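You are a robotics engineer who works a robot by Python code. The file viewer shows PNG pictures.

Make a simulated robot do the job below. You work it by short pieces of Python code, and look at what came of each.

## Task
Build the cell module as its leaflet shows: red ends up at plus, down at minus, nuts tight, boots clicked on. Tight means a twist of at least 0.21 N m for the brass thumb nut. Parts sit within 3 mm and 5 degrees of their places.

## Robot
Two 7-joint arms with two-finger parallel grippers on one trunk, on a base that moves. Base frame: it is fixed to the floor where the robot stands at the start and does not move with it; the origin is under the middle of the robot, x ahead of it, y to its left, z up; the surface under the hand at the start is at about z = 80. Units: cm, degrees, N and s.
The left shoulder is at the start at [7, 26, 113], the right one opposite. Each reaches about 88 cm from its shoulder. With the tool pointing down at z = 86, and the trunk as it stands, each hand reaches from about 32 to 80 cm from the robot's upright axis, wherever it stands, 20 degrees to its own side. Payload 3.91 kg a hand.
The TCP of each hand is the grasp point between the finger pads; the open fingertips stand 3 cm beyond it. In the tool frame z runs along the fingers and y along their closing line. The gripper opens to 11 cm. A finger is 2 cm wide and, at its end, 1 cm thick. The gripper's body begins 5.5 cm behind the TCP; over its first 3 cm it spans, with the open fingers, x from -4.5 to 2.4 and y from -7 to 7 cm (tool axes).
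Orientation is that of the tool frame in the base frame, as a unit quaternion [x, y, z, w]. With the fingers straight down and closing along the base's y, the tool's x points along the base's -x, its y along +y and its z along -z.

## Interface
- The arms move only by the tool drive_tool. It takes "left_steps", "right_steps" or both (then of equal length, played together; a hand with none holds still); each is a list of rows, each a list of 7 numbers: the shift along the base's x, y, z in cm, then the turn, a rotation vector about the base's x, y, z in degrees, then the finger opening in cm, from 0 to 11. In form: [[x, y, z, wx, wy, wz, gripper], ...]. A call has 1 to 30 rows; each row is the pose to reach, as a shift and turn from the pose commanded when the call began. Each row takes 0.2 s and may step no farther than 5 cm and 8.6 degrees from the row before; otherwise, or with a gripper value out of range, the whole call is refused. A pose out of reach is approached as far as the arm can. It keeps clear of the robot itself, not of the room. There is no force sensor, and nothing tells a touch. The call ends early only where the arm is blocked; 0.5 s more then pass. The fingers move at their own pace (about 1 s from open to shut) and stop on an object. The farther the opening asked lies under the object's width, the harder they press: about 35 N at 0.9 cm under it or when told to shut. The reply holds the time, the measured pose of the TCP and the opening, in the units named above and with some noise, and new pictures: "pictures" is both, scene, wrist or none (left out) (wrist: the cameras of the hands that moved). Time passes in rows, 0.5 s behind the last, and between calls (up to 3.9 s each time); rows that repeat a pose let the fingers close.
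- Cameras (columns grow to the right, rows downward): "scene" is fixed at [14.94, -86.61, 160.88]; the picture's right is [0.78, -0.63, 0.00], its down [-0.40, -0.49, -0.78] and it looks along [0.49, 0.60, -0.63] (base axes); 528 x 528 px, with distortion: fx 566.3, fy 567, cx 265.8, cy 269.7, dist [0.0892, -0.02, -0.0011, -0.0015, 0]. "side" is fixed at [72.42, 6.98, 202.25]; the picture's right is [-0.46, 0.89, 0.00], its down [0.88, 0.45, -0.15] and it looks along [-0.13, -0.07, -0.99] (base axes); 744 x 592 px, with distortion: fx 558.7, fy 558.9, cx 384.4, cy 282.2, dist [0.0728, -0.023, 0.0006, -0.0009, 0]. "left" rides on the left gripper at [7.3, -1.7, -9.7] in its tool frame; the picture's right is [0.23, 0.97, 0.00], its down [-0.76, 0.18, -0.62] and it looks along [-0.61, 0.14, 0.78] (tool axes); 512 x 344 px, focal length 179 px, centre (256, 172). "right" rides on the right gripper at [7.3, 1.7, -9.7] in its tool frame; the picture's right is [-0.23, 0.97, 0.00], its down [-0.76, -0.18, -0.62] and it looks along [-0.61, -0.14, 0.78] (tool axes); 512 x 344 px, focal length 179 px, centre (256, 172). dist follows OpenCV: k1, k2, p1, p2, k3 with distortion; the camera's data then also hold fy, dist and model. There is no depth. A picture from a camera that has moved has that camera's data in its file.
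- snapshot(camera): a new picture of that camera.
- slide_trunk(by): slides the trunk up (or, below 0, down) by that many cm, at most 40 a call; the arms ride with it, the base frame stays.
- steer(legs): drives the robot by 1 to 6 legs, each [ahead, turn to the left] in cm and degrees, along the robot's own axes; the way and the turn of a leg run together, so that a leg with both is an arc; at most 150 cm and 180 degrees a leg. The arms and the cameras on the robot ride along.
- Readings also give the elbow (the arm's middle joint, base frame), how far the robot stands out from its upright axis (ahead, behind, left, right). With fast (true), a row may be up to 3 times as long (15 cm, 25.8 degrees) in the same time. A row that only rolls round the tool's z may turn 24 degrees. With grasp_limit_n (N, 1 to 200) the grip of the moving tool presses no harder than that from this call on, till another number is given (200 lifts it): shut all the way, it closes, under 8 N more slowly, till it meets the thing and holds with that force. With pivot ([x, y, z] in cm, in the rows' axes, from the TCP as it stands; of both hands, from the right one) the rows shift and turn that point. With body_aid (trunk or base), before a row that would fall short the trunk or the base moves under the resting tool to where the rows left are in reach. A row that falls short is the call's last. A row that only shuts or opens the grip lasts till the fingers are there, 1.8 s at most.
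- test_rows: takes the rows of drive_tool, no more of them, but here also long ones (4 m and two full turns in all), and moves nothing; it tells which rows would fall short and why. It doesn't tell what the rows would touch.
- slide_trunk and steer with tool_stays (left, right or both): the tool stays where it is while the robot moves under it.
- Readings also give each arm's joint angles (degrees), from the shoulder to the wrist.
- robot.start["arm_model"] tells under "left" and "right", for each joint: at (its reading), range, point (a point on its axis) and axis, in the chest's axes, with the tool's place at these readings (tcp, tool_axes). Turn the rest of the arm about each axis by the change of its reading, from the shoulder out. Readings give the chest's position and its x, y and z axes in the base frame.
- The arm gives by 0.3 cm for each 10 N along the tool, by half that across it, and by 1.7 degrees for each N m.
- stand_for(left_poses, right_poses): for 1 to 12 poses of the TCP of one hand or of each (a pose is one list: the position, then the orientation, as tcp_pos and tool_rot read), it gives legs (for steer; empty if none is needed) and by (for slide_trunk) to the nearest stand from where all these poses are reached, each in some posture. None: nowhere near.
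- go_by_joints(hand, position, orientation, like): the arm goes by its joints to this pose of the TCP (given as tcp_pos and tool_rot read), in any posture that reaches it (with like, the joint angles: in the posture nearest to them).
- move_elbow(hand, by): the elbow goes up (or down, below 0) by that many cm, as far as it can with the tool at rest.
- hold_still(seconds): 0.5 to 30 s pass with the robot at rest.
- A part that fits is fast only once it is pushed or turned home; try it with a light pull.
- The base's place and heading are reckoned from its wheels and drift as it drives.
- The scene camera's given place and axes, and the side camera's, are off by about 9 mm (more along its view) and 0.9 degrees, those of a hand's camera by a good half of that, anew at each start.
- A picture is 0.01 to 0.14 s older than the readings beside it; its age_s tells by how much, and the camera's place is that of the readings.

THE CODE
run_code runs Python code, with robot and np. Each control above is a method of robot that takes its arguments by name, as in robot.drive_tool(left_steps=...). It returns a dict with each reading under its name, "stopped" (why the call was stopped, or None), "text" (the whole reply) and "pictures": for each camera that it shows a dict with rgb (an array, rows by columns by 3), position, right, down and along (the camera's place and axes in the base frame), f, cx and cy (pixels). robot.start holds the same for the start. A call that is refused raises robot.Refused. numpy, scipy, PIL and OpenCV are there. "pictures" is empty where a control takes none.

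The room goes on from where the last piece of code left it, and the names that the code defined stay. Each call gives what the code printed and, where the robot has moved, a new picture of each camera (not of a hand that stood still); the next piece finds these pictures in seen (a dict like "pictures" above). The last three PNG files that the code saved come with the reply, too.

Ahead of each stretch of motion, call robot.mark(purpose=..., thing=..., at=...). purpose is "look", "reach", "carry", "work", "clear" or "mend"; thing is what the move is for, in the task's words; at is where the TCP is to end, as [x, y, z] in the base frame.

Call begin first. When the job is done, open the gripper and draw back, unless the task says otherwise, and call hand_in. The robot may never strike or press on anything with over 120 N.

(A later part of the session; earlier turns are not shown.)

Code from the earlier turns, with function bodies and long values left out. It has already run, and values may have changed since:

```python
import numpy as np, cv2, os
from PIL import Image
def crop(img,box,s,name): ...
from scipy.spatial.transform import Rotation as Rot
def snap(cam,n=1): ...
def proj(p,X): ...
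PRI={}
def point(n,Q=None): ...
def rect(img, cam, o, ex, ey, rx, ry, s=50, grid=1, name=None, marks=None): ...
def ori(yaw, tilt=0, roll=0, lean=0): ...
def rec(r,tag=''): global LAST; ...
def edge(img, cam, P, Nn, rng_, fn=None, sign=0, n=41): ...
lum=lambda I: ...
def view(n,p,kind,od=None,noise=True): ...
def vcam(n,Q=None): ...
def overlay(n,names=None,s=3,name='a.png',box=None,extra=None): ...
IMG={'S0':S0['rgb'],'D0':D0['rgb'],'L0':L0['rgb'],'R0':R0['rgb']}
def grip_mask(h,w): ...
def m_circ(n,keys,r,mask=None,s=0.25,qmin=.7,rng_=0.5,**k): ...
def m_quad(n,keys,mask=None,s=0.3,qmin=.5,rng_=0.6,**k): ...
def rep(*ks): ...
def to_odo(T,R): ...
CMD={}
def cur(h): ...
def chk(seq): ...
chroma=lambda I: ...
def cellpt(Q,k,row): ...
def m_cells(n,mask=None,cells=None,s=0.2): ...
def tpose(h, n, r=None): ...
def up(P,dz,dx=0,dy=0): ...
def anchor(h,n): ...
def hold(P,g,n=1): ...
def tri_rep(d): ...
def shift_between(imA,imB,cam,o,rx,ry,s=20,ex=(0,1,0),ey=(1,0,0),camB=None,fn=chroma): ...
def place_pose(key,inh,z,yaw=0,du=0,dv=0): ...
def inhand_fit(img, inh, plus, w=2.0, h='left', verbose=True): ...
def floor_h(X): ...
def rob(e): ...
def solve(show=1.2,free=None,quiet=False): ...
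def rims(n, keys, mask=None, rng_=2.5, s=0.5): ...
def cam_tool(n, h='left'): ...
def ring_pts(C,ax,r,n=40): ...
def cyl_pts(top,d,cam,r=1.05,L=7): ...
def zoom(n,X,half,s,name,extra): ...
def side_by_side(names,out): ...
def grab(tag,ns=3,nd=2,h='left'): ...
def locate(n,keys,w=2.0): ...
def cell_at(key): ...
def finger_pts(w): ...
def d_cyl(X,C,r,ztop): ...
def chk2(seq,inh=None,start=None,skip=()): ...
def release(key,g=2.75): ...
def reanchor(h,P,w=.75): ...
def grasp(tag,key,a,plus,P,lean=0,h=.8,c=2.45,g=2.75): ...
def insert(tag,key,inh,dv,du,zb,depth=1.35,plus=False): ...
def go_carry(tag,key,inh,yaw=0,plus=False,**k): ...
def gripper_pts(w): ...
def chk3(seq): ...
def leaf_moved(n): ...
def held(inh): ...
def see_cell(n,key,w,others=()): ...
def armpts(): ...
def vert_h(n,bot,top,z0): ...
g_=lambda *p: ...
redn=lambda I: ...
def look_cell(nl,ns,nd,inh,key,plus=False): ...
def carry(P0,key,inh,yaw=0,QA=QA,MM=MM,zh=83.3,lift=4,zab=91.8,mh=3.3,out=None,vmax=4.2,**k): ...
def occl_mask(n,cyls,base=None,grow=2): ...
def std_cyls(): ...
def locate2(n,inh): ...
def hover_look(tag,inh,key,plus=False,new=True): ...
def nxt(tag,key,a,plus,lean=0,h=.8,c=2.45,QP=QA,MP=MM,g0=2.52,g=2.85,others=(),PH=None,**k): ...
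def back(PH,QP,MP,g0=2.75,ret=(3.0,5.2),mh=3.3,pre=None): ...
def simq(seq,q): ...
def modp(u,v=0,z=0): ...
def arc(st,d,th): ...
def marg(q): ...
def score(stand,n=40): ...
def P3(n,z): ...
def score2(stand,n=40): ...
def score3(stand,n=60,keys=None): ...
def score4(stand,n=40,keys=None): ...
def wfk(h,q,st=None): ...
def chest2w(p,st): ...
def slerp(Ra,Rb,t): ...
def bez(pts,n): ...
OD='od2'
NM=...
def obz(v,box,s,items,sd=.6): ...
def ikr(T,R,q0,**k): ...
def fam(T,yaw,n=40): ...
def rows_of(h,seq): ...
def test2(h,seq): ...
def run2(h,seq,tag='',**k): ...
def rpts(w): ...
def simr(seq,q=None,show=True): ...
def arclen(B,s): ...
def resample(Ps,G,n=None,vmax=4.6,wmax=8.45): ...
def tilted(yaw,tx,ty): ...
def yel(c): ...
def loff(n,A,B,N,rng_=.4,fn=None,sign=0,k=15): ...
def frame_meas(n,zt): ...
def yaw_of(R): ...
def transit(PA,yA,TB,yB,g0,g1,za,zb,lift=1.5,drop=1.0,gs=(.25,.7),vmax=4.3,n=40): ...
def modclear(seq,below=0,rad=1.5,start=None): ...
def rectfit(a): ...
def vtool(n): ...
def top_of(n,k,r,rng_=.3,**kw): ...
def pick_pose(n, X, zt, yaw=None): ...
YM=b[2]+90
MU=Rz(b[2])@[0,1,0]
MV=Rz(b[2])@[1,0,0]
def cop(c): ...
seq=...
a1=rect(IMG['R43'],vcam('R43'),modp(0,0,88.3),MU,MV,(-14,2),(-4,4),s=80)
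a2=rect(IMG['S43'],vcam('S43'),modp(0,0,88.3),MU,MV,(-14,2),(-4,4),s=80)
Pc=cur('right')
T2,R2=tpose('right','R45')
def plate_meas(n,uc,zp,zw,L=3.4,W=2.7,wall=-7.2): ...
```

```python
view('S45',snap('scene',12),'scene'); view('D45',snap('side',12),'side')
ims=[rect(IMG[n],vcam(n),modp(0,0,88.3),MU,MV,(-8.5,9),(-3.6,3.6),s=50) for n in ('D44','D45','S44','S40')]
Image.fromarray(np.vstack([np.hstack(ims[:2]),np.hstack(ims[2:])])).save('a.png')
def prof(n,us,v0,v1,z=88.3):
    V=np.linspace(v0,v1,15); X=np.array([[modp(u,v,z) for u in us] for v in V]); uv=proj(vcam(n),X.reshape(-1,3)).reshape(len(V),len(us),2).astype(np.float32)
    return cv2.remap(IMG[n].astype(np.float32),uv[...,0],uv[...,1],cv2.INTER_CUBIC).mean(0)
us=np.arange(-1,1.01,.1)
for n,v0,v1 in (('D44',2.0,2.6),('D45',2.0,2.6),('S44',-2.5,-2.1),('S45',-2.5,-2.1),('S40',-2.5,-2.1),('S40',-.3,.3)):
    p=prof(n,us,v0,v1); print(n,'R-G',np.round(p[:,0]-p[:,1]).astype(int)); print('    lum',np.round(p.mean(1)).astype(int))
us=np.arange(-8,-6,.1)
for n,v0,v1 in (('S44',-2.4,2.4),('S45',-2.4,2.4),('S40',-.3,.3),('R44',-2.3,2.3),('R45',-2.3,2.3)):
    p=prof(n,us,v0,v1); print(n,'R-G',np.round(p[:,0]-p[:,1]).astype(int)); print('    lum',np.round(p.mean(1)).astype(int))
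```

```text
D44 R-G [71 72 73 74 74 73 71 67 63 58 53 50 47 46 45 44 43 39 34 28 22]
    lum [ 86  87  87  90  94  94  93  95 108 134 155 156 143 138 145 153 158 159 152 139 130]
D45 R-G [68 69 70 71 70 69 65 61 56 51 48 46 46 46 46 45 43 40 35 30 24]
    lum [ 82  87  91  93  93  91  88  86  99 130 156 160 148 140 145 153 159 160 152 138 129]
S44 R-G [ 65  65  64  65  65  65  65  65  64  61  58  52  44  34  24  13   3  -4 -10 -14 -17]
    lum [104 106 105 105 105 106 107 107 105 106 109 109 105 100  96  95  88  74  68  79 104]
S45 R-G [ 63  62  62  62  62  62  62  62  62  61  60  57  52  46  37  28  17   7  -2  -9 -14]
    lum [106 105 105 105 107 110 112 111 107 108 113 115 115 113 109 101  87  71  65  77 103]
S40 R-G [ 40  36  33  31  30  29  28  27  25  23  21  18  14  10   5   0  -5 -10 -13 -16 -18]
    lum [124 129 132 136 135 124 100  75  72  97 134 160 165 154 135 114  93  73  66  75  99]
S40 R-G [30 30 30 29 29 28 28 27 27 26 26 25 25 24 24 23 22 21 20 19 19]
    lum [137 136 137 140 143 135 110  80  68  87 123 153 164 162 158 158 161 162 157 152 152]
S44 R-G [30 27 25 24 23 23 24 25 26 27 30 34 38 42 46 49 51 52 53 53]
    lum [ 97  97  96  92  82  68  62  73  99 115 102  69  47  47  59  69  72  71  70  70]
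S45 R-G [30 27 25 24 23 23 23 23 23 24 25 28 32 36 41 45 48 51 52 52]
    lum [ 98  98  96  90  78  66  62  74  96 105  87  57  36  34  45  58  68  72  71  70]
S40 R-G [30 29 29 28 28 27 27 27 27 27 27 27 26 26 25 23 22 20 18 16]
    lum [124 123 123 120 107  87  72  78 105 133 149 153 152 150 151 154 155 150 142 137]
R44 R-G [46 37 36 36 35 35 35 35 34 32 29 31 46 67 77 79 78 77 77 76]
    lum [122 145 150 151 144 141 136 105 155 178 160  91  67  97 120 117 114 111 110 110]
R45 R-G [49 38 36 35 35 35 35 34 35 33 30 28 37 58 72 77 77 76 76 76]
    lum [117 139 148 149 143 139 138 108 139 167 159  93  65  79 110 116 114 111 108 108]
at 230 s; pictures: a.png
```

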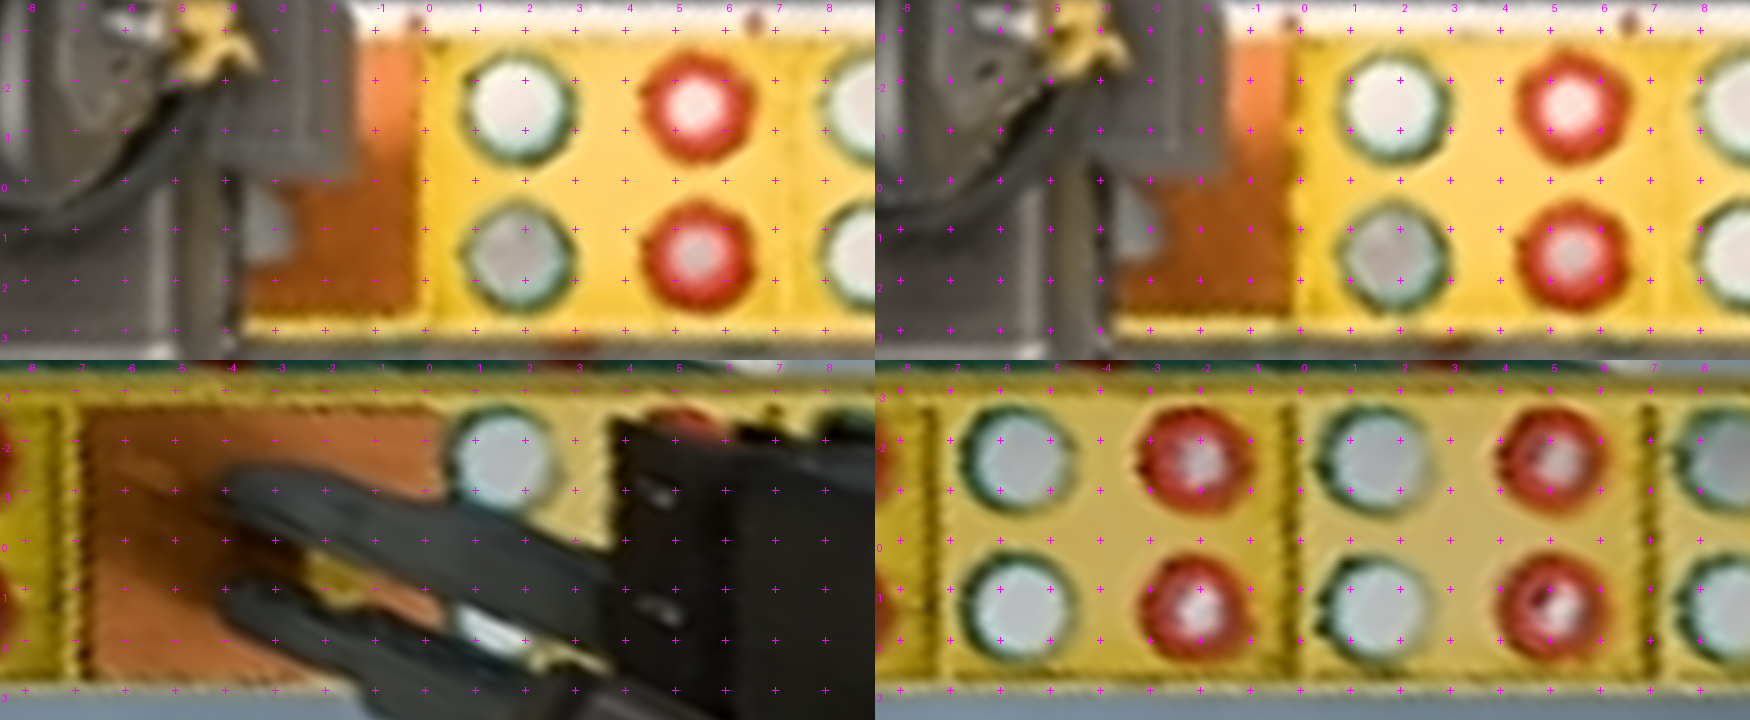

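```python
Pc=cur('right'); Pa=(Pc[0]-.03*MU,Pc[1])
robot.mark(purpose='carry',thing='first bridge plate',at=[float(x) for x in CMD['right'][0]-[0,0,.5]])
run2('right',[up(Pa,dz)+(.2,) for dz in (-.15,-.35,-.55,-.72)],'set A')
grab('46',8,8,'right'); T2,R2=tpose('right','R46'); print(T2)
plate_meas('R46',-3.6,vtool('R46')[0][2]-3.14,88.3)
ims=[rect(IMG[n],vcam(n),modp(0,0,88.3),MU,MV,(-11.5,4),(-3.6,3.6),s=55) for n in ('D46','R46','S44','S46')]
Image.fromarray(np.vstack([np.hstack(ims[:2]),np.hstack(ims[2:])])).save('a.png')
```

```text
set A t 231.1 n 4 err [-0.25  0.09  0.34] [-0.16  0.01 -0.3 ] grip 1.19 q [87, 71, -119, 132, -66, -21, 79] chest z 129.95
[ 50.53 -19.93  91.55]
R46 {'pn': -0.035, 'pf': 0.089, 'pe': 0.089, 'pe2': 0.088, 'fn': 0.04, 'ff': 0.061, 'w': [(0.111, 0.104), (0.116, 0.131)]}
at 231 s; pictures: scene, right, side, a.png
```

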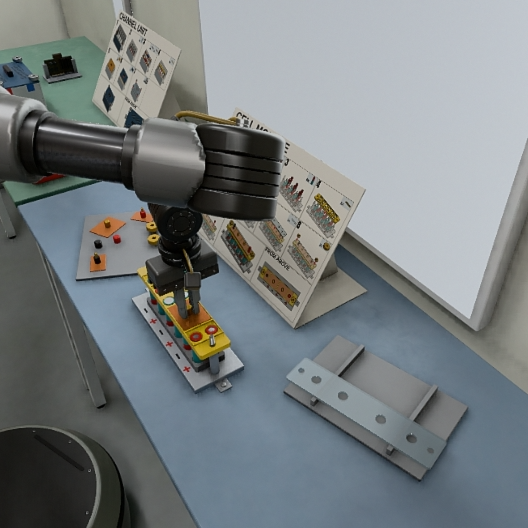

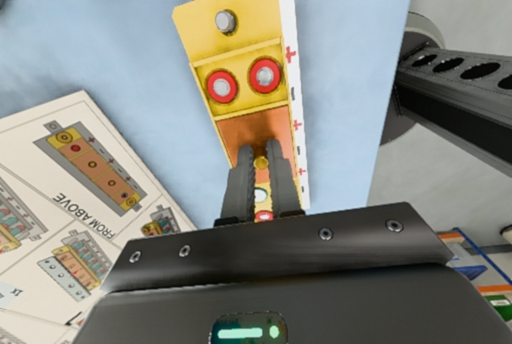

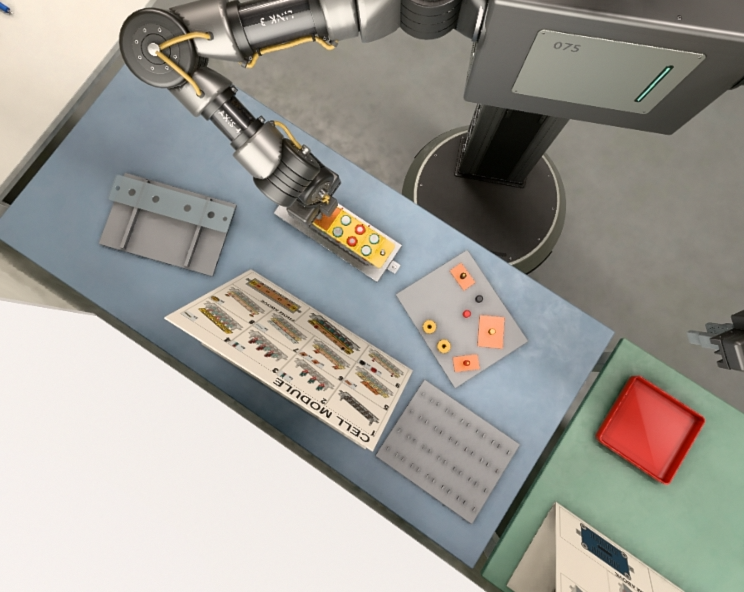

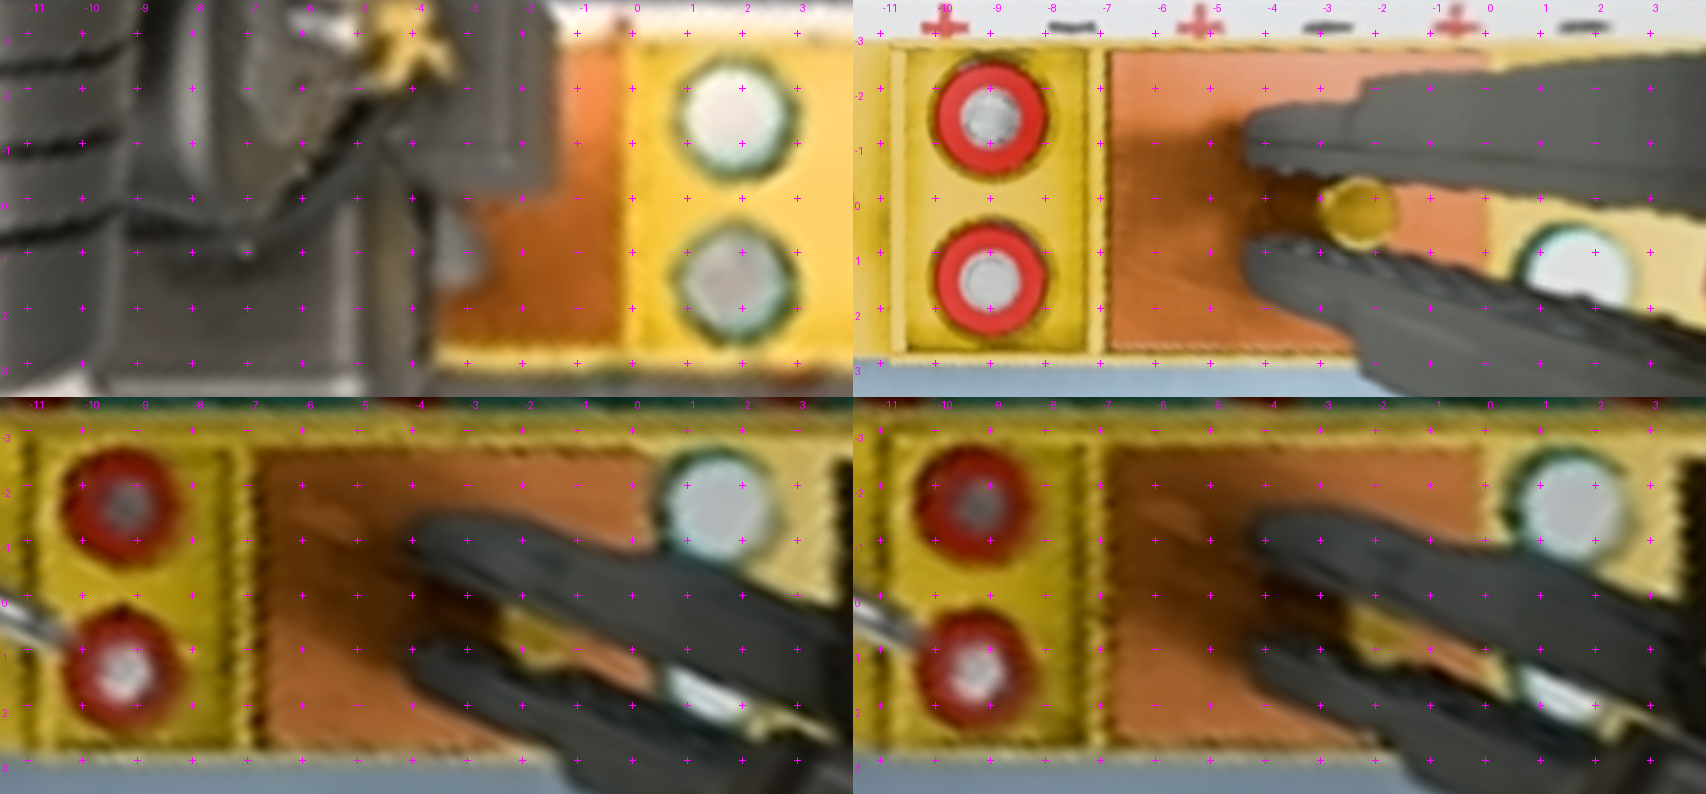

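```python
Pa=up(cur('right'),.3); yB=rectfit('B')[1]+90; HB=np.r_[point('knobB')[:2],86.6]+[.08,-.12,0]
s1=[Pa+(.2,),Pa+(2.3,)]
s2=transit(Pa,yaw_of(Pa[1]),HB,yB,2.3,2.8,97,94.5,lift=2.2,gs=(.3,.8))
print(len(s2)); modclear(s2,rad=2.2,start=Pa); simr(s2); t=test2('right',s1+s2+[(HB-[0,0,2.6],ori(yB),2.8)]); print(t); assert 'every row' in t
print(np.round([s[0] for s in s2],1))
robot.mark(purpose='clear',thing='first bridge plate',at=[float(x) for x in to_odo(*Pa)[0]])
run2('right',s1,'open A')
robot.mark(purpose='reach',thing='second bridge plate',at=[float(x) for x in to_odo(HB-[0,0,2.5],ori(yB))[0]])
run2('right',s2,'to plate B')
grab('47',8,4,'right')
overlay('R47',NM,s=2.6,name='a.png'); crop(IMG['S47'],(130,250,260,400),7,'b.png')
```

```text
15
clear [ 0.4  1.9  3.7  4.4  2.8  2.6  2.4  3.9  7.3 10.3  9.4  8.1  6.1  4.   2.7]
q end [  82.   -2. -114.   81.  -65.   -5.   78.] min [  82.   -2. -119.   81.  -73.  -19.   78.] max [  94.   72. -110.  137.  -65.   -3.  102.] err 0.00 hand-leaf 17.0 arm-leaf 25.7 wb 33.5
every row is in reach
[[ 50.7 -20.   92.9]
 [ 50.8 -19.1  95. ]
 [ 51.2 -15.7  95.8]
 [ 51.6 -11.6  96. ]
 [ 52.1  -7.5  96. ]
 [ 52.5  -3.5  95.8]
 [ 53.    0.6  95.5]
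 [ 53.5   4.6  95.2]
 [ 53.9   8.6  94.7]
 [ 54.4  12.6  94.1]
 [ 54.8  16.6  93.3]
 [ 55.2  20.4  92. ]
 [ 55.5  23.1  90. ]
 [ 55.6  23.7  87.8]
 [ 55.6  23.7  86.6]]
open A t 231.9 n 2 err [-0.25  0.1   0.03] [-0.17 -0.15 -0.3 ] grip 2.29 q [87, 71, -119, 132, -66, -21, 80] chest z 129.93
to plate B t 235.2 n 15 err [-0.25  0.04  0.12] [-0.16 -0.03 -0.15] grip 2.79 q [83, -2, -115, 82, -64, -3, 79] chest z 129.69
at 235 s; pictures: scene, right, side, a.png, b.png
```

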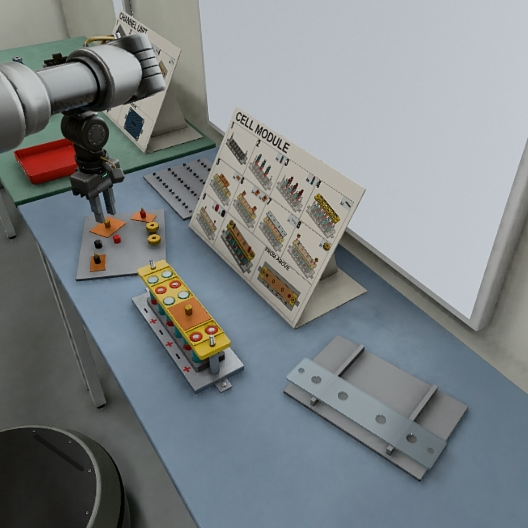

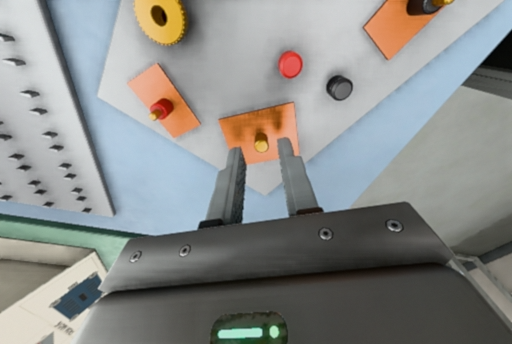

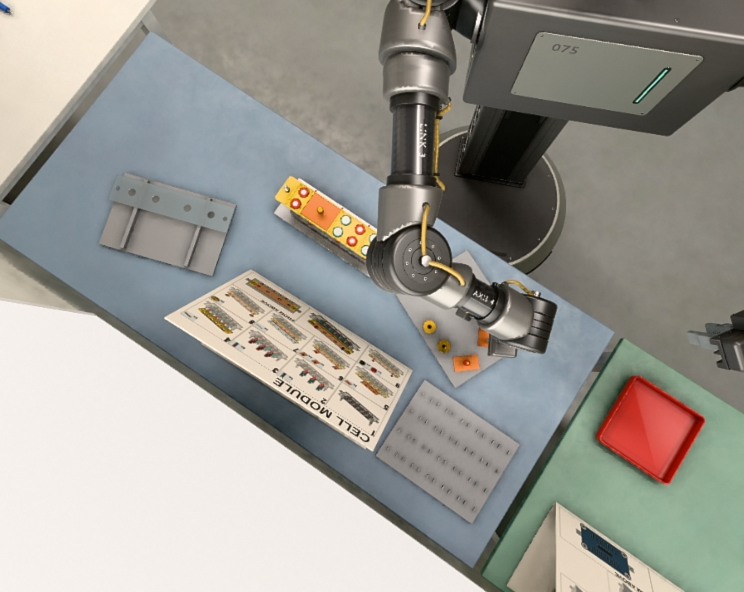

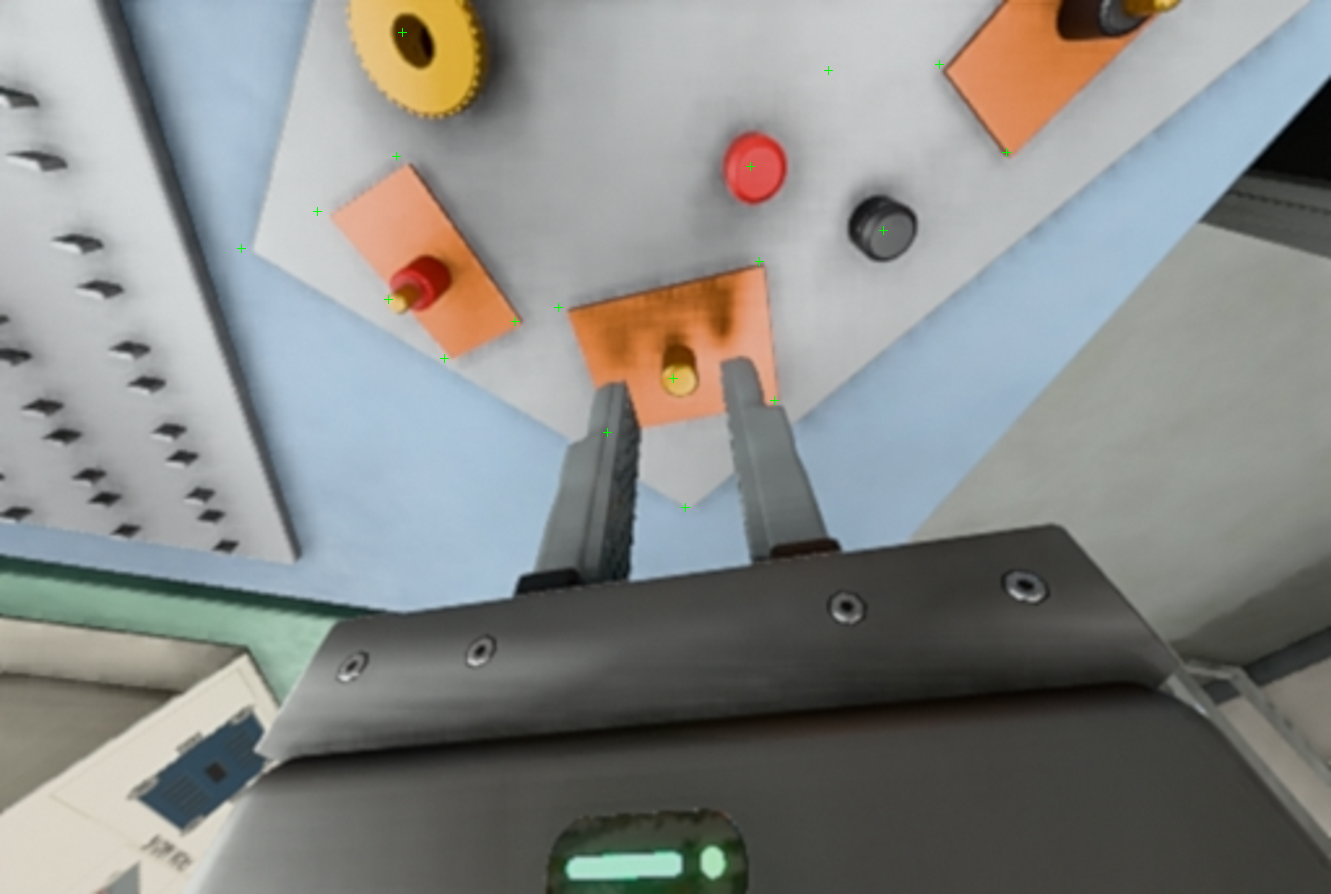

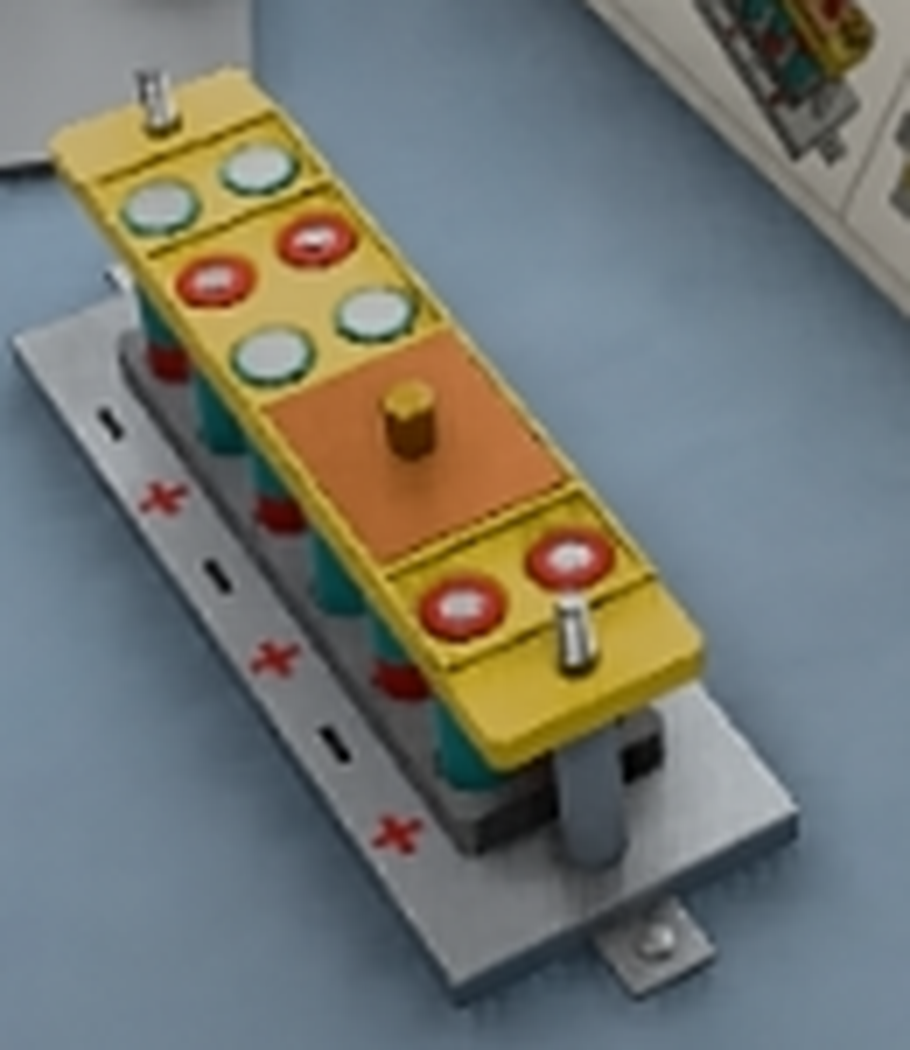

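```python
def loosen(n,s=.1,a=.15): PRI['v_'+n]=(np.zeros(6),np.array([s]*3+[a]*3))
for n in ('R34','R40','R47'): loosen(n)
gm=grip_mask('right',2.8)
for a in 'BR': print(a,m_quad('R47',['p%s%d'%(a,i) for i in range(4)],mask=gm,fn=chroma,rng_=.6))
print(m_quad('R47',['tr%d'%i for i in range(4)],mask=gm,rng_=.7,s=.5))
obz('R47',(0,0),2.6,{'pK2':(945,72),'pK3':(1009,157)},.5)
solve(); rep('od2','c_right','zpl','ztr','zknob','zterm','v_R47','v_R40','v_R34')
print(m_circ('R47',['knobB'],.58,rng_=.3),m_circ('R47',['nutB'],.4,rng_=.25),m_circ('R47',['bootR','bootK'],.7,rng_=.25),m_circ('R40',['knobA'],.58,rng_=.3),m_circ('R40',['nutA'],.4,rng_=.25),m_circ('R40',['bootK'],.7,rng_=.25))
solve(); rep('od2','c_right','zpl','ztr','zknob','zterm','znut','zboot','v_R47','v_R40'); print(rectfit('B'),point('knobB'),vtool('R47')[0],vtool('R40')[0])
overlay('R47',NM,s=2.6,name='a.png')
```

```text
B ['pB0']
R ['pR0', 'pR1', 'pR2', 'pR3']
['tr3']
cost 660.7 n 2693 D0:0.39 S0:0.47 R0:0.55 L0:0.44 Rt:0.27 Lt:0.36 R2:0.31 L2:0.38 L1:0.46 R1:0.46 L3:0.35 L4:0.76 R33:0.49 L33:0.96 L32:0.55 R34:0.36 R40:0.78 R47:0.53 rimL6:0.80 rimL7:0.59 rimL8:0.92 rimL11:0.82 rimL13:0.81 rimL15:0.70 rimL17:1.05 rimL19:0.80 rimL21:1.06 rimL23:1.35 rimL25:0.94 rimL27:0.73 rimL29:1.12 rimL31:1.33
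S0 [('lf_tl', [1.6, 0.0])]
od2 [0.07 0.6  0.17] [0.05 0.05 0.06]
c_right [-0.35 -0.43 -0.35  0.19  0.1   0.17] [0.03 0.05 0.05 0.06 0.05 0.05]
zpl [80.97] [0.06]
ztr [80.62] [0.06]
zknob [82.52] [0.1]
zterm [83.46] [0.11]
v_R47 [-0.14 -0.05 -0.12 -0.06  0.06  0.07] [0.06 0.06 0.05 0.13 0.12 0.1 ]
v_R40 [-0.03 -0.1   0.06 -0.07  0.04  0.11] [0.06 0.06 0.05 0.14 0.13 0.11]
v_R34 [-0.01  0.03  0.07  0.03  0.04 -0.05] [0.08 0.07 0.06 0.13 0.13 0.12]
[('knobB', np.float64(0.58))] [('nutB', np.float64(0.46))] [('bootR', np.float64(0.8)), ('bootK', np.float64(0.77))] [('knobA', np.float64(0.57))] [('nutA', np.float64(0.41))] [('bootK', np.float64(0.77))]
cost 662.9 n 2707 D0:0.39 S0:0.47 R0:0.55 L0:0.46 Rt:0.26 Lt:0.36 R2:0.31 L2:0.39 L1:0.46 R1:0.46 L3:0.35 L4:0.76 R33:0.50 L33:0.96 L32:0.55 R34:0.36 R40:0.68 R47:0.48 rimL6:0.80 rimL7:0.59 rimL8:0.92 rimL11:0.82 rimL13:0.81 rimL15:0.70 rimL17:1.05 rimL19:0.80 rimL21:1.06 rimL23:1.35 rimL25:0.94 rimL27:0.73 rimL29:1.12 rimL31:1.33
S0 [('lf_tl', [1.6, 0.0])]
od2 [0.06 0.6  0.17] [0.05 0.05 0.06]
c_right [-0.35 -0.43 -0.35  0.2   0.1   0.17] [0.03 0.05 0.05 0.06 0.05 0.05]
zpl [80.97] [0.06]
ztr [80.62] [0.06]
zknob [82.51] [0.08]
zterm [83.47] [0.11]
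znut [82.16] [0.08]
zboot [82.11] [0.07]
v_R47 [-0.14 -0.05 -0.11 -0.05  0.08  0.09] [0.06 0.05 0.05 0.13 0.12 0.1 ]
v_R40 [-0.04 -0.1   0.05 -0.05  0.02  0.1 ] [0.06 0.06 0.05 0.13 0.13 0.1 ]
(array([55.48, 23.9 , 80.97]), np.float64(22.511570606415184), np.float64(6.796252406101836), np.float64(5.407037163954157)) [55.54 23.86 82.51] [55.59 23.77 86.68] [54.66 11.28 86.58]
at 235 s; pictures: a.png
```

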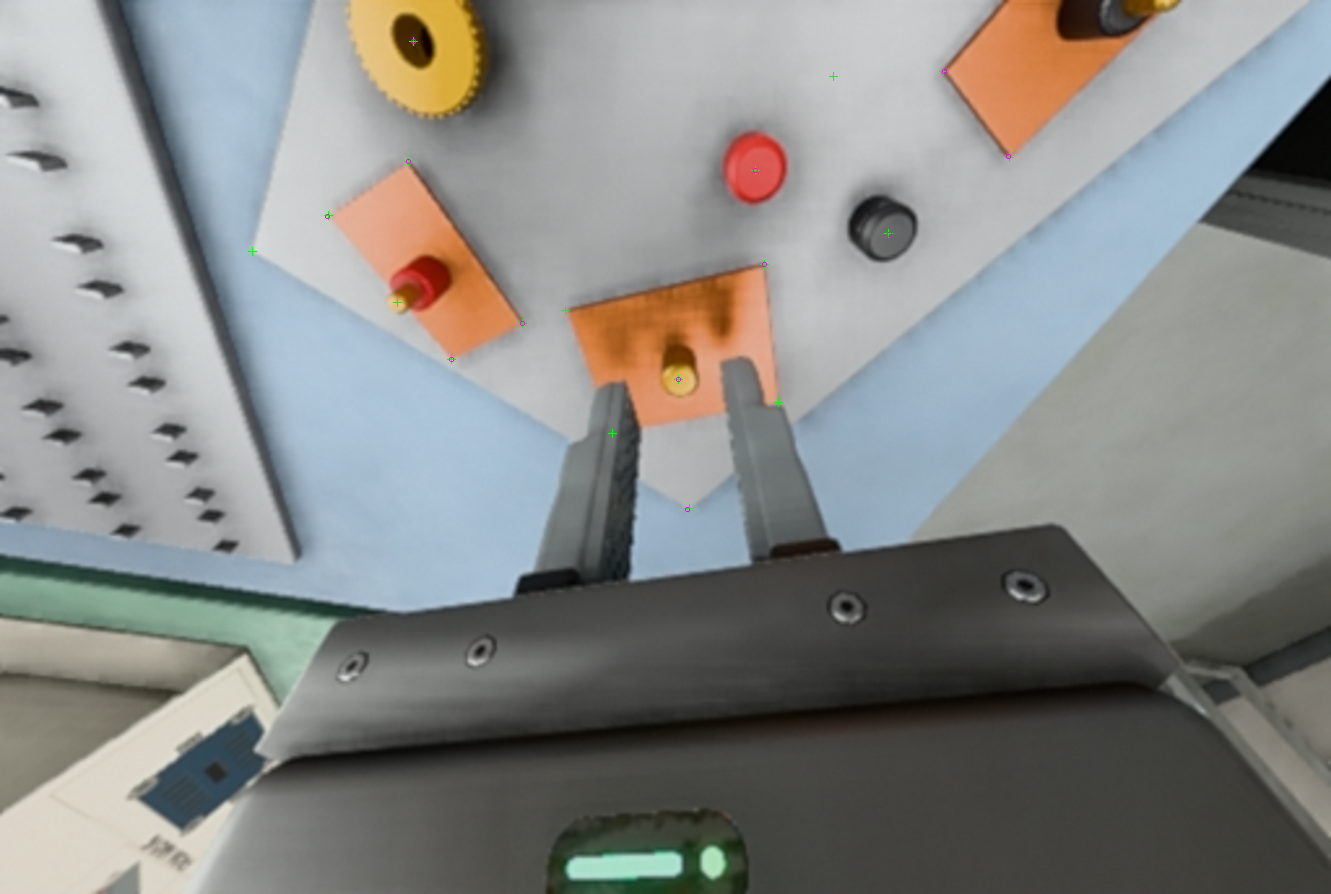

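```python
PG=pick_pose('R47',(point('knobB')+rectfit('B')[0])/2,81.2,rectfit('B')[1]+90)
run2('right',[up(PG,1.3)+(2.6,),up(PG,.4)+(2.4,),PG+(2.4,),PG+(0.2,)],'grip B')
grab('47g',3,0,'right'); assert 1.0<LAST['right_grip_width']<1.35
Pc=cur('right'); H=modp(3.6,0,92.2)+[.12,-.05,0]
s2=transit(Pc,yaw_of(Pc[1]),H,YM+90,.2,.2,97,97.5,lift=2.0,drop=.8)
print(len(s2)); modclear(s2,below=.5,rad=4.3); simr(s2); t=test2('right',s2+[(H-[0,0,1],ori(YM+90),.2)]); print(t); print(np.round([s[0] for s in s2],1))
assert 'every row' in t
robot.mark(purpose='carry',thing='second bridge plate',at=[float(x) for x in to_odo(H-[0,0,.7],ori(YM))[0]])
run2('right',s2,'carry B')
grab('48',8,8,'right'); Tv,Rv=vtool('R48'); print(Tv,yaw_of(Rv))
ims=[rect(IMG[n],vcam(n),modp(0,0,z),MU,MV,(-4,11.5),(-3.6,3.6),s=55) for n,z in (('R48',88.3),('R48',Tv[2]-3.14),('S48',88.3),('D48',88.3))]
Image.fromarray(np.vstack([np.hstack(ims[:2]),np.hstack(ims[2:])])).save('a.png')
```

```text
correction [-0.08  0.11 -2.56]
grip B t 236.9 n 4 err [-0.21  0.07  0.05] [-0.16 -0.03 -0.24] grip 1.19 q [80, -3, -117, 78, -63, -4, 77] chest z 129.69
14
clear [ 0.   1.7  4.4  7.5  9.9 11.2  7.9  4.6  3.1  3.   2.5  2.2  1.4  0.2]
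q end [  93.   56. -125.  133.  -64.  -20.    5.] min [  81.   -2. -125.   80.  -68.  -20.    5.] max [  99.   56. -112.  136.  -63.   -2.   79.] err 0.00 hand-leaf 17.3 arm-leaf 25.3 wb 33.5
every row is in reach
[[ 55.5  23.9  85.4]
 [ 55.5  23.7  87.9]
 [ 55.4  22.6  91.2]
 [ 55.1  19.6  93.9]
 [ 54.7  15.8  95.4]
 [ 54.2  11.9  96.2]
 [ 53.8   7.8  96.6]
 [ 53.3   3.8  96.8]
 [ 52.9  -0.3  96.9]
 [ 52.4  -4.3  96.7]
 [ 52.   -8.3  96.2]
 [ 51.6 -11.5  95.2]
 [ 51.5 -12.8  93.4]
 [ 51.5 -12.8  92.2]]
carry B t 240.8 n 14 err [-0.05 -0.04  0.14] [-0.14 -0.45 -0.25] grip 1.19 q [92, 56, -124, 133, -65, -21, 6] chest z 130.01
[ 51.3  -12.76  92.29] 173.73906134898016
at 241 s; pictures: scene, right, side, a.png
```

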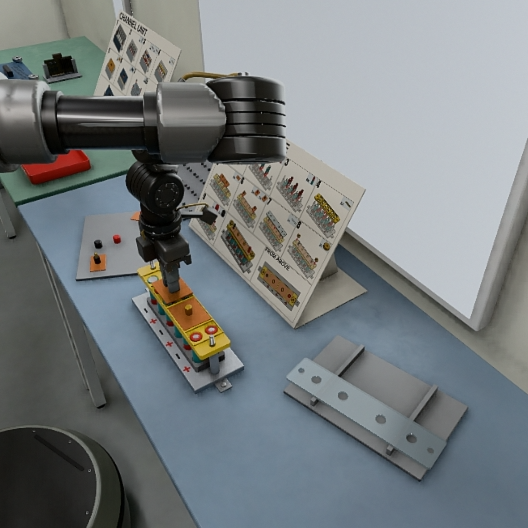

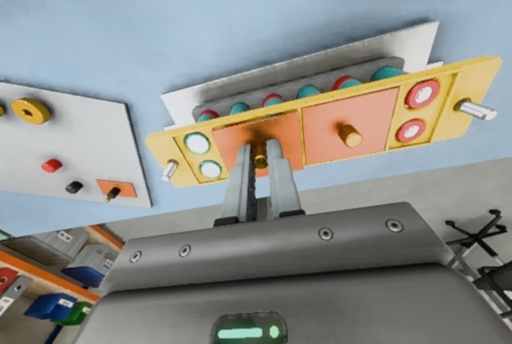

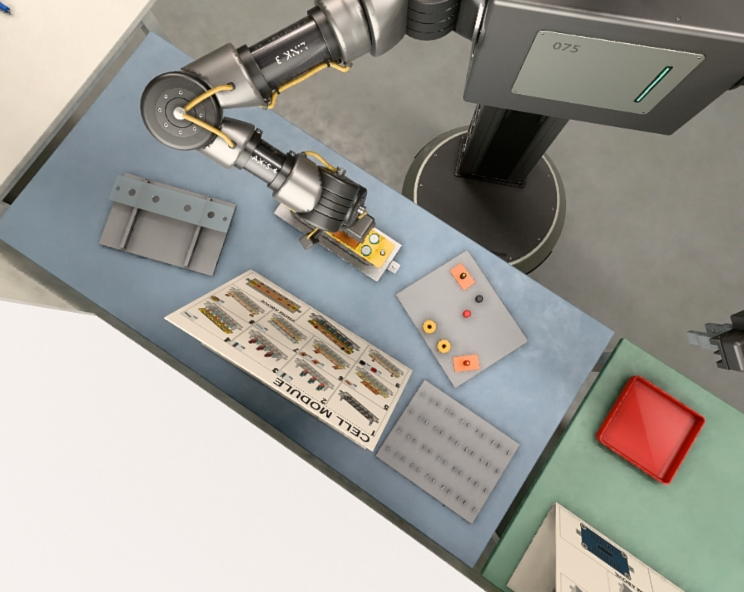

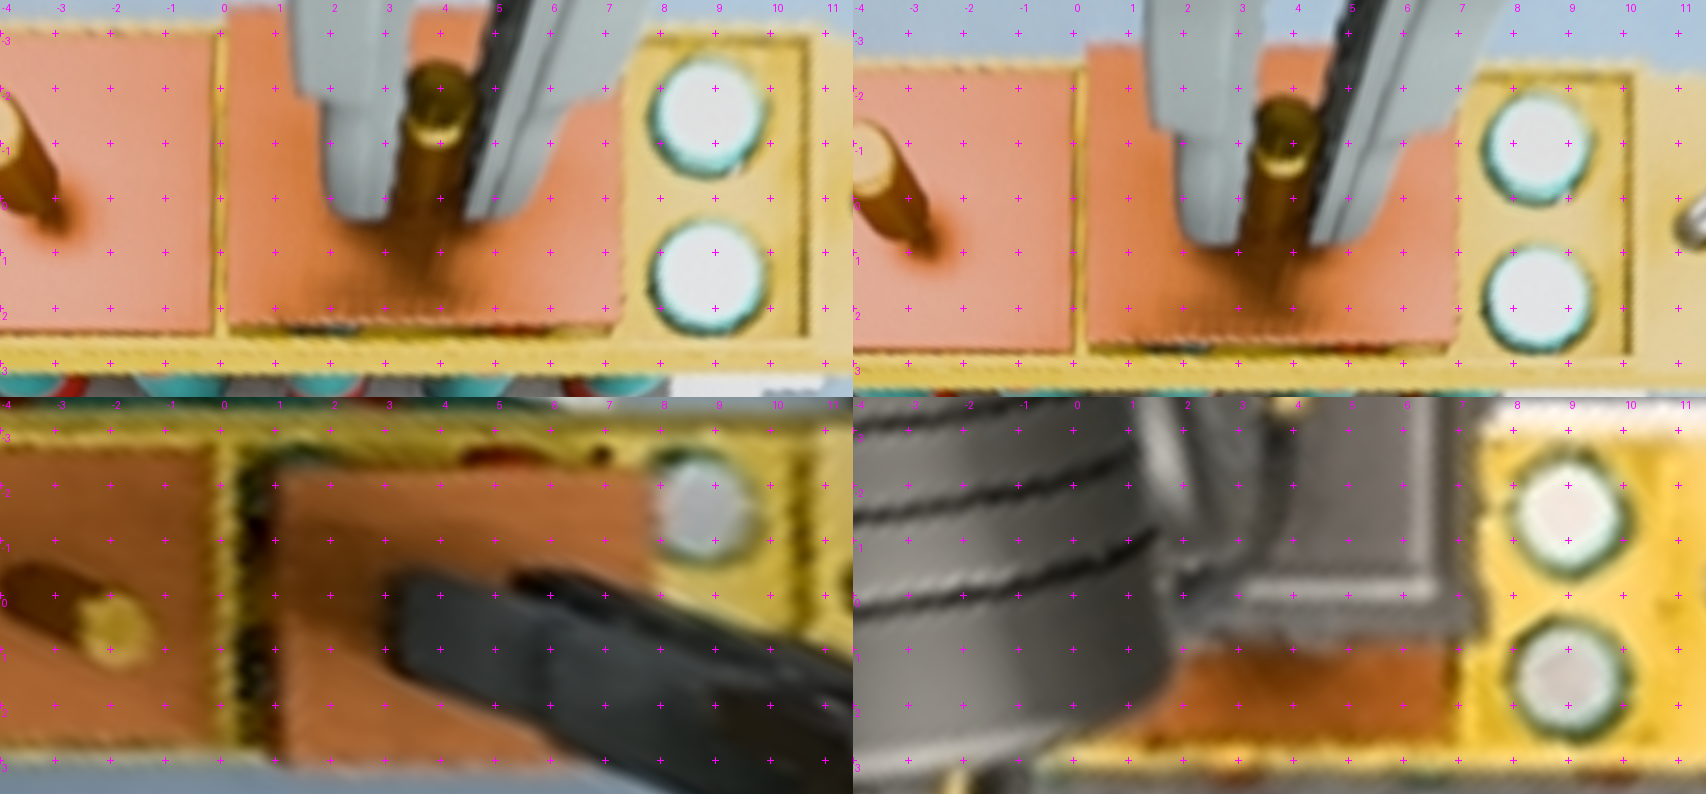

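```python
from scipy.optimize import least_squares
def mpose(p,Y):
    # Y: (u,v,z) relative to the body's origin; p: u,v,z, rot about u, v, z (deg)
    W=Y[:,:1]*MU+Y[:,1:2]*MV+Y[:,2:]*np.array([0,0,1.])
    R=Rot.from_rotvec(np.radians(p[3]*MU+p[4]*MV+np.array([0,0,p[5]]))).as_matrix()
    return modp(p[0],p[1],p[2])+W@R.T
def efit(n,segs,p0,sd,mask=None,rng_=(.45,.25),show=True,cam=None,ret=False):
    cam=cam or vcam(n); p=np.array(p0,float); p0=p.copy(); sd=np.array(sd,float); H,Wd=IMG[n].shape[:2]
    for rr in rng_:
        Ys=[];Ns=[];UV=[];ids=[];Ts=[]
        for i,(A,B_,N,fn,sg) in enumerate(segs):
            A,B_,N=map(lambda a:np.array(a,float),(A,B_,N)); k=max(3,int(np.linalg.norm(B_-A)/.25)); Y=np.linspace(A,B_,k)
            P=mpose(p,Y); Nw=mpose(p,Y+N)-P; uv=proj(cam,P)
            ok=(uv[:,0]>4)&(uv[:,0]<Wd-5)&(uv[:,1]>4)&(uv[:,1]<H-5)&((P-cam['position'])@cam['along']>1)
            if mask is not None: ok&=(mask(uv)>0)&(mask(proj(cam,P+Nw*rr))>0)&(mask(proj(cam,P-Nw*rr))>0)
            if ok.sum()<2: continue
            d,st=edge(IMG[n],cam,P[ok],Nw[ok],rr,fn=fn,sign=sg)[:2]; g=(st>.45*np.percentile(st,75))&(abs(d)<rr*.9)
            Ys.append(Y[ok][g]); UV.append(proj(cam,P[ok]+Nw[ok]*d[:,None])[g]); Ts.append(np.tile((B_-A)/np.linalg.norm(B_-A),(g.sum(),1))); Ns.append(np.tile(N,(g.sum(),1))); ids+=[i]*g.sum()
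        Y,UV,Tt,Nn,ids=np.vstack(Ys),np.vstack(UV),np.vstack(Ts),np.vstack(Ns),np.array(ids)
        wt=np.array([1/np.sqrt(max(1,(ids==i).sum()/4)) for i in ids])
        def res(q):
            a=proj(cam,mpose(q,Y)); t=proj(cam,mpose(q,Y+Tt*.1))-a; t/=np.linalg.norm(t,axis=1)[:,None]; nn=np.c_[-t[:,1],t[:,0]]
            nn*=np.sign(((proj(cam,mpose(q,Y+Nn*.1))-a)*nn).sum(1))[:,None]
            return ((UV-a)*nn).sum(1)
        o=least_squares(lambda q:np.r_[res(q)*wt/.3,(q-p0)/sd],p,loss='soft_l1'); p=o.x
    if show:
        r=res(p); print(n,np.round(p,3).tolist(),'sd',np.round(np.sqrt(np.diag(np.linalg.inv(o.jac.T@o.jac))),2).tolist(),'res px',[(int(i),int((ids==i).sum()),round(float(np.median(r[ids==i])),2)) for i in sorted(set(ids))])
    return p
FW,FL=2.93,13.5
def box_segs(cam,c,L,W,t,fn,mg=.35,zt=0):
    cu,cv=(cam['position']-modp(c[0],c[1],0))@np.c_[MU,MV]; S=[]
    for s in (-1,1):
        z=zt-t if s*cv>W else zt; S.append(([-L+mg,s*W,z],[L-mg,s*W,z],[0,s,0],fn,-1))
    for s in (-1,1):
        z=zt-t if s*cu>L else zt; S.append(([s*L,-W+mg,z],[s*L,W-mg,z],[s,0,0],fn,-1))
    return S
def frame_segs(cam,skip=(99,99)):
    cu,cv=(cam['position']-modp(0,0,0))@np.c_[MU,MV]; S=[]
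    for s in (-1,1):
        if s*cv>FW: S.append(([-13,s*FW,-1.2],[13,s*FW,-1.2],[0,s,0],yel,-1))
        else:
            for a,c in ((-10.7,min(10.7,skip[0])),(skip[1],10.7)):
                if c-a>.6: S.append(([a,s*FW,0],[c,s*FW,0],[0,s,0],yel,-1))
            for e in (-1,1):
                if not skip[0]<e*12<skip[1]: S.append(([e*11.4,s*FW,-.25],[e*13,s*FW,-.25],[0,s,0],yel,-1))
    for s in (-1,1):
        z=-1.2 if s*cu>FL else -.25
        S+= [([s*FL,-2.4,z],[s*FL,-1.2,z],[s,0,0],yel,-1),([s*FL,.8,z],[s*FL,2.4,z],[s,0,0],yel,-1)]
    return S
gm=grip_mask('right',1.2); cam=vcam('R48')
pf=efit('R48',frame_segs(cam,(-.6,8.2)),[0,-.2,88.3,0,0,0],[.3,.3,.3,.25,.25,.3],gm)
pa=efit('R48',box_segs(cam,(-3.6,0),3.4,2.7,0,cop),[-3.6,-.2,88.3,0,0,0],[.3,.3,.3,.25,.25,1],gm)
pb=efit('R48',box_segs(cam,(3.6,0),3.4,2.7,.2,cop),[3.6,-.1,89.15,0,0,0],[.3,.3,.2,.4,.4,1],gm)
pS=efit('S47',frame_segs(vcam('S47')),[0,0,88.3,0,0,0],[.3,.3,.3,.1,.1,.3])
pD=efit('D47',frame_segs(vcam('D47'),(8,99))[:-2],[0,0,88.3,0,0,0],[.3,.3,.1,.1,.1,.3])
paS=efit('S47',box_segs(vcam('S47'),(-3.6,0),3.4,2.7,0,cop),[-3.6,0,88.3,0,0,0],[.3,.3,.01,.01,.01,1])
paD=efit('D47',box_segs(vcam('D47'),(-3.6,0),3.4,2.7,0,cop),[-3.6,0,88.3,0,0,0],[.3,.3,.01,.01,.01,1])
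```

```text
R48 [0.015, -0.194, 88.28, 0.583, 0.063, -0.248] sd [0.04, 0.01, 0.01, 0.22, 0.16, 0.11] res px [(0, 40, 0.6), (1, 9, 0.11), (2, 6, 0.02), (3, 6, 0.13), (4, 102, 0.5), (5, 4, -0.24), (6, 6, 0.02), (7, 3, -0.21), (8, 6, -0.02)]
R48 [-3.508, -0.165, 88.525, 1.454, 0.406, -0.583] sd [0.02, 0.03, 0.05, 0.46, 0.45, 0.26] res px [(0, 24, 0.27), (1, 24, 0.18), (2, 18, -0.19), (3, 18, -0.24)]
R48 [3.632, -0.145, 89.089, -0.019, -0.1, -0.541] sd [0.01, 0.02, 0.03, 0.33, 0.38, 0.3] res px [(0, 2, -0.0), (1, 24, -0.08), (2, 18, 0.01), (3, 11, -0.0)]
S47 [-0.0, 0.002, 88.32, -0.015, -0.013, -0.254] sd [0.12, 0.05, 0.12, 0.1, 0.09, 0.09] res px [(0, 104, 0.12), (1, 85, 0.07), (2, 6, -0.02), (3, 6, 0.04), (4, 4, 0.05), (5, 6, -0.08), (6, 4, -0.03), (7, 6, 0.0)]
D47 [0.038, -0.008, 88.314, -0.002, -0.003, -0.242] sd [0.04, 0.03, 0.1, 0.1, 0.1, 0.14] res px [(0, 74, 0.11), (1, 6, 0.05), (2, 91, 0.14), (3, 4, -0.03), (4, 6, 0.03)]
S47 [-3.444, 0.023, 88.301, -0.0, 0.0, -0.183] sd [0.03, 0.02, 0.01, 0.01, 0.01, 0.49] res px [(0, 24, 0.2), (1, 24, 0.19), (2, 18, 0.07), (3, 18, 0.11)]
D47 [-3.563, -0.079, 88.3, 0.0, 0.0, -0.203] sd [0.02, 0.02, 0.01, 0.01, 0.01, 0.5] res px [(0, 24, 0.12), (1, 24, 0.14), (2, 18, -0.07), (3, 18, -0.07)]
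at 241 s; pictures: none, as the robot has not moved
```

```python
def recam(cam,p,pn=(0,0,88.3,0,0,0)):
    Rp=Rot.from_rotvec(np.radians(p[3]*MU+p[4]*MV+np.array([0,0,p[5]]))).as_matrix(); o=modp(*p[:3]); on=modp(*pn[:3]); c=dict(cam)
    c['position']=on+Rp.T@(np.array(cam['position'])-o)
    for k in ('right','down','along'): c[k]=Rp.T@np.array(cam[k])
    return c
def mfit(views,p0,sd,rng_=(.35,.25),name=''):
    p=np.array(p0,float); p0=p.copy(); sd=np.array(sd,float)
    for rr in rng_:
        data=[]
        for n,cam,segs,mask in views:
            H,Wd=IMG[n].shape[:2]
            for i,(A,B_,N,fn,sg) in enumerate(segs):
                A,B_,N=map(lambda a:np.array(a,float),(A,B_,N)); k=max(3,int(np.linalg.norm(B_-A)/.25)); Y=np.linspace(A,B_,k)
                P=mpose(p,Y); Nw=mpose(p,Y+N)-P; uv=proj(cam,P)
                ok=(uv[:,0]>4)&(uv[:,0]<Wd-5)&(uv[:,1]>4)&(uv[:,1]<H-5)&((P-cam['position'])@cam['along']>1)
                if mask is not None: ok&=(mask(uv)>0)&(mask(proj(cam,P+Nw*rr))>0)&(mask(proj(cam,P-Nw*rr))>0)
                if ok.sum()<2: continue
                d,st=edge(IMG[n],cam,P[ok],Nw[ok],rr,fn=fn,sign=sg)[:2]; g=(st>.45*np.percentile(st,75))&(abs(d)<rr*.9)
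                if g.sum()>1: data.append((n,i,cam,Y[ok][g],proj(cam,P[ok]+Nw[ok]*d[:,None])[g],(B_-A)/np.linalg.norm(B_-A),N))
        def r1(q,D):
            n,i,cam,Y,UV,Tt,N=D; a=proj(cam,mpose(q,Y)); t=proj(cam,mpose(q,Y+Tt*.1))-a; t/=np.linalg.norm(t,axis=1)[:,None]; nn=np.c_[-t[:,1],t[:,0]]
            nn*=np.sign(((proj(cam,mpose(q,Y+N*.1))-a)*nn).sum(1))[:,None]; return ((UV-a)*nn).sum(1)-q[6]
        o=least_squares(lambda q:np.r_[np.concatenate([r1(q,D)/np.sqrt(max(1,len(D[3])/4))/.3 for D in data]),(q[:6]-p0)/sd,q[6]/.25],np.r_[p,0],loss='soft_l1'); p=o.x[:6]
    print(name,np.round(o.x,3).tolist(),'sd',np.round(np.sqrt(np.diag(np.linalg.inv(o.jac.T@o.jac))),2).tolist(),[(D[0],D[1],round(float(np.median(r1(o.x,D))),2)) for D in data]); return p
CS_=recam(vcam('S47'),pS); CD_=recam(vcam('D47'),pD)
pf=mfit([('R48',cam,frame_segs(cam,(-.6,8.2)),gm)],[0,-.2,88.3,0,0,-.25],[.3,.3,.3,.25,.25,.3],name='frame'); CR=recam(cam,pf)
sg=lambda c,u,t,L=3.4,W=2.7:box_segs(c,(u,0),L,W,t,cop)
pa=mfit([('S47',CS_,sg(CS_,-3.6,0),None),('D47',CD_,sg(CD_,-3.6,0),None),('R48',CR,sg(CR,-3.6,0),gm)],[-3.6,0,88.35,0,0,0],[.3,.3,.3,2,2,1],name='A')
pb=mfit([('R48',CR,sg(CR,3.6,.2),gm),('S48',CS_,[sg(CS_,3.6,.2)[i] for i in (0,2)],None)],[3.6,0,89.15,0,0,0],[.3,.3,.3,.5,.5,1],name='B')
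crop(IMG['R48'],(200,70,410,200),7,'a.png')
```

```text
frame [0.027, -0.225, 88.209, 0.018, -0.084, -0.189, 0.501] sd [0.04, 0.01, 0.02, 0.19, 0.16, 0.11, 0.12] [('R48', 0, 0.38), ('R48', 1, -0.06), ('R48', 2, -0.09), ('R48', 3, -0.02), ('R48', 4, 0.07), ('R48', 5, 0.0), ('R48', 6, 0.01), ('R48', 7, -0.03), ('R48', 8, 0.05)]
A [-3.592, -0.013, 88.453, 1.9, -0.09, -0.262, 0.158] sd [0.01, 0.01, 0.02, 0.35, 0.28, 0.21, 0.05] [('S47', 0, 0.17), ('S47', 1, 0.11), ('S47', 2, -0.01), ('S47', 3, -0.13), ('D47', 0, -0.02), ('D47', 1, -0.1), ('D47', 2, -0.34), ('D47', 3, -0.14), ('R48', 0, 0.21), ('R48', 1, 0.25), ('R48', 2, 0.01), ('R48', 3, -0.05)]
B [3.604, 0.069, 89.184, -0.081, -0.142, -0.221, -0.001] sd [0.01, 0.01, 0.02, 0.37, 0.38, 0.28, 0.07] [('R48', 0, 0.02), ('R48', 1, -0.13), ('R48', 2, -0.02), ('R48', 3, 0.01), ('S48', 0, -0.15), ('S48', 1, 0.05)]
at 241 s; pictures: a.png
```

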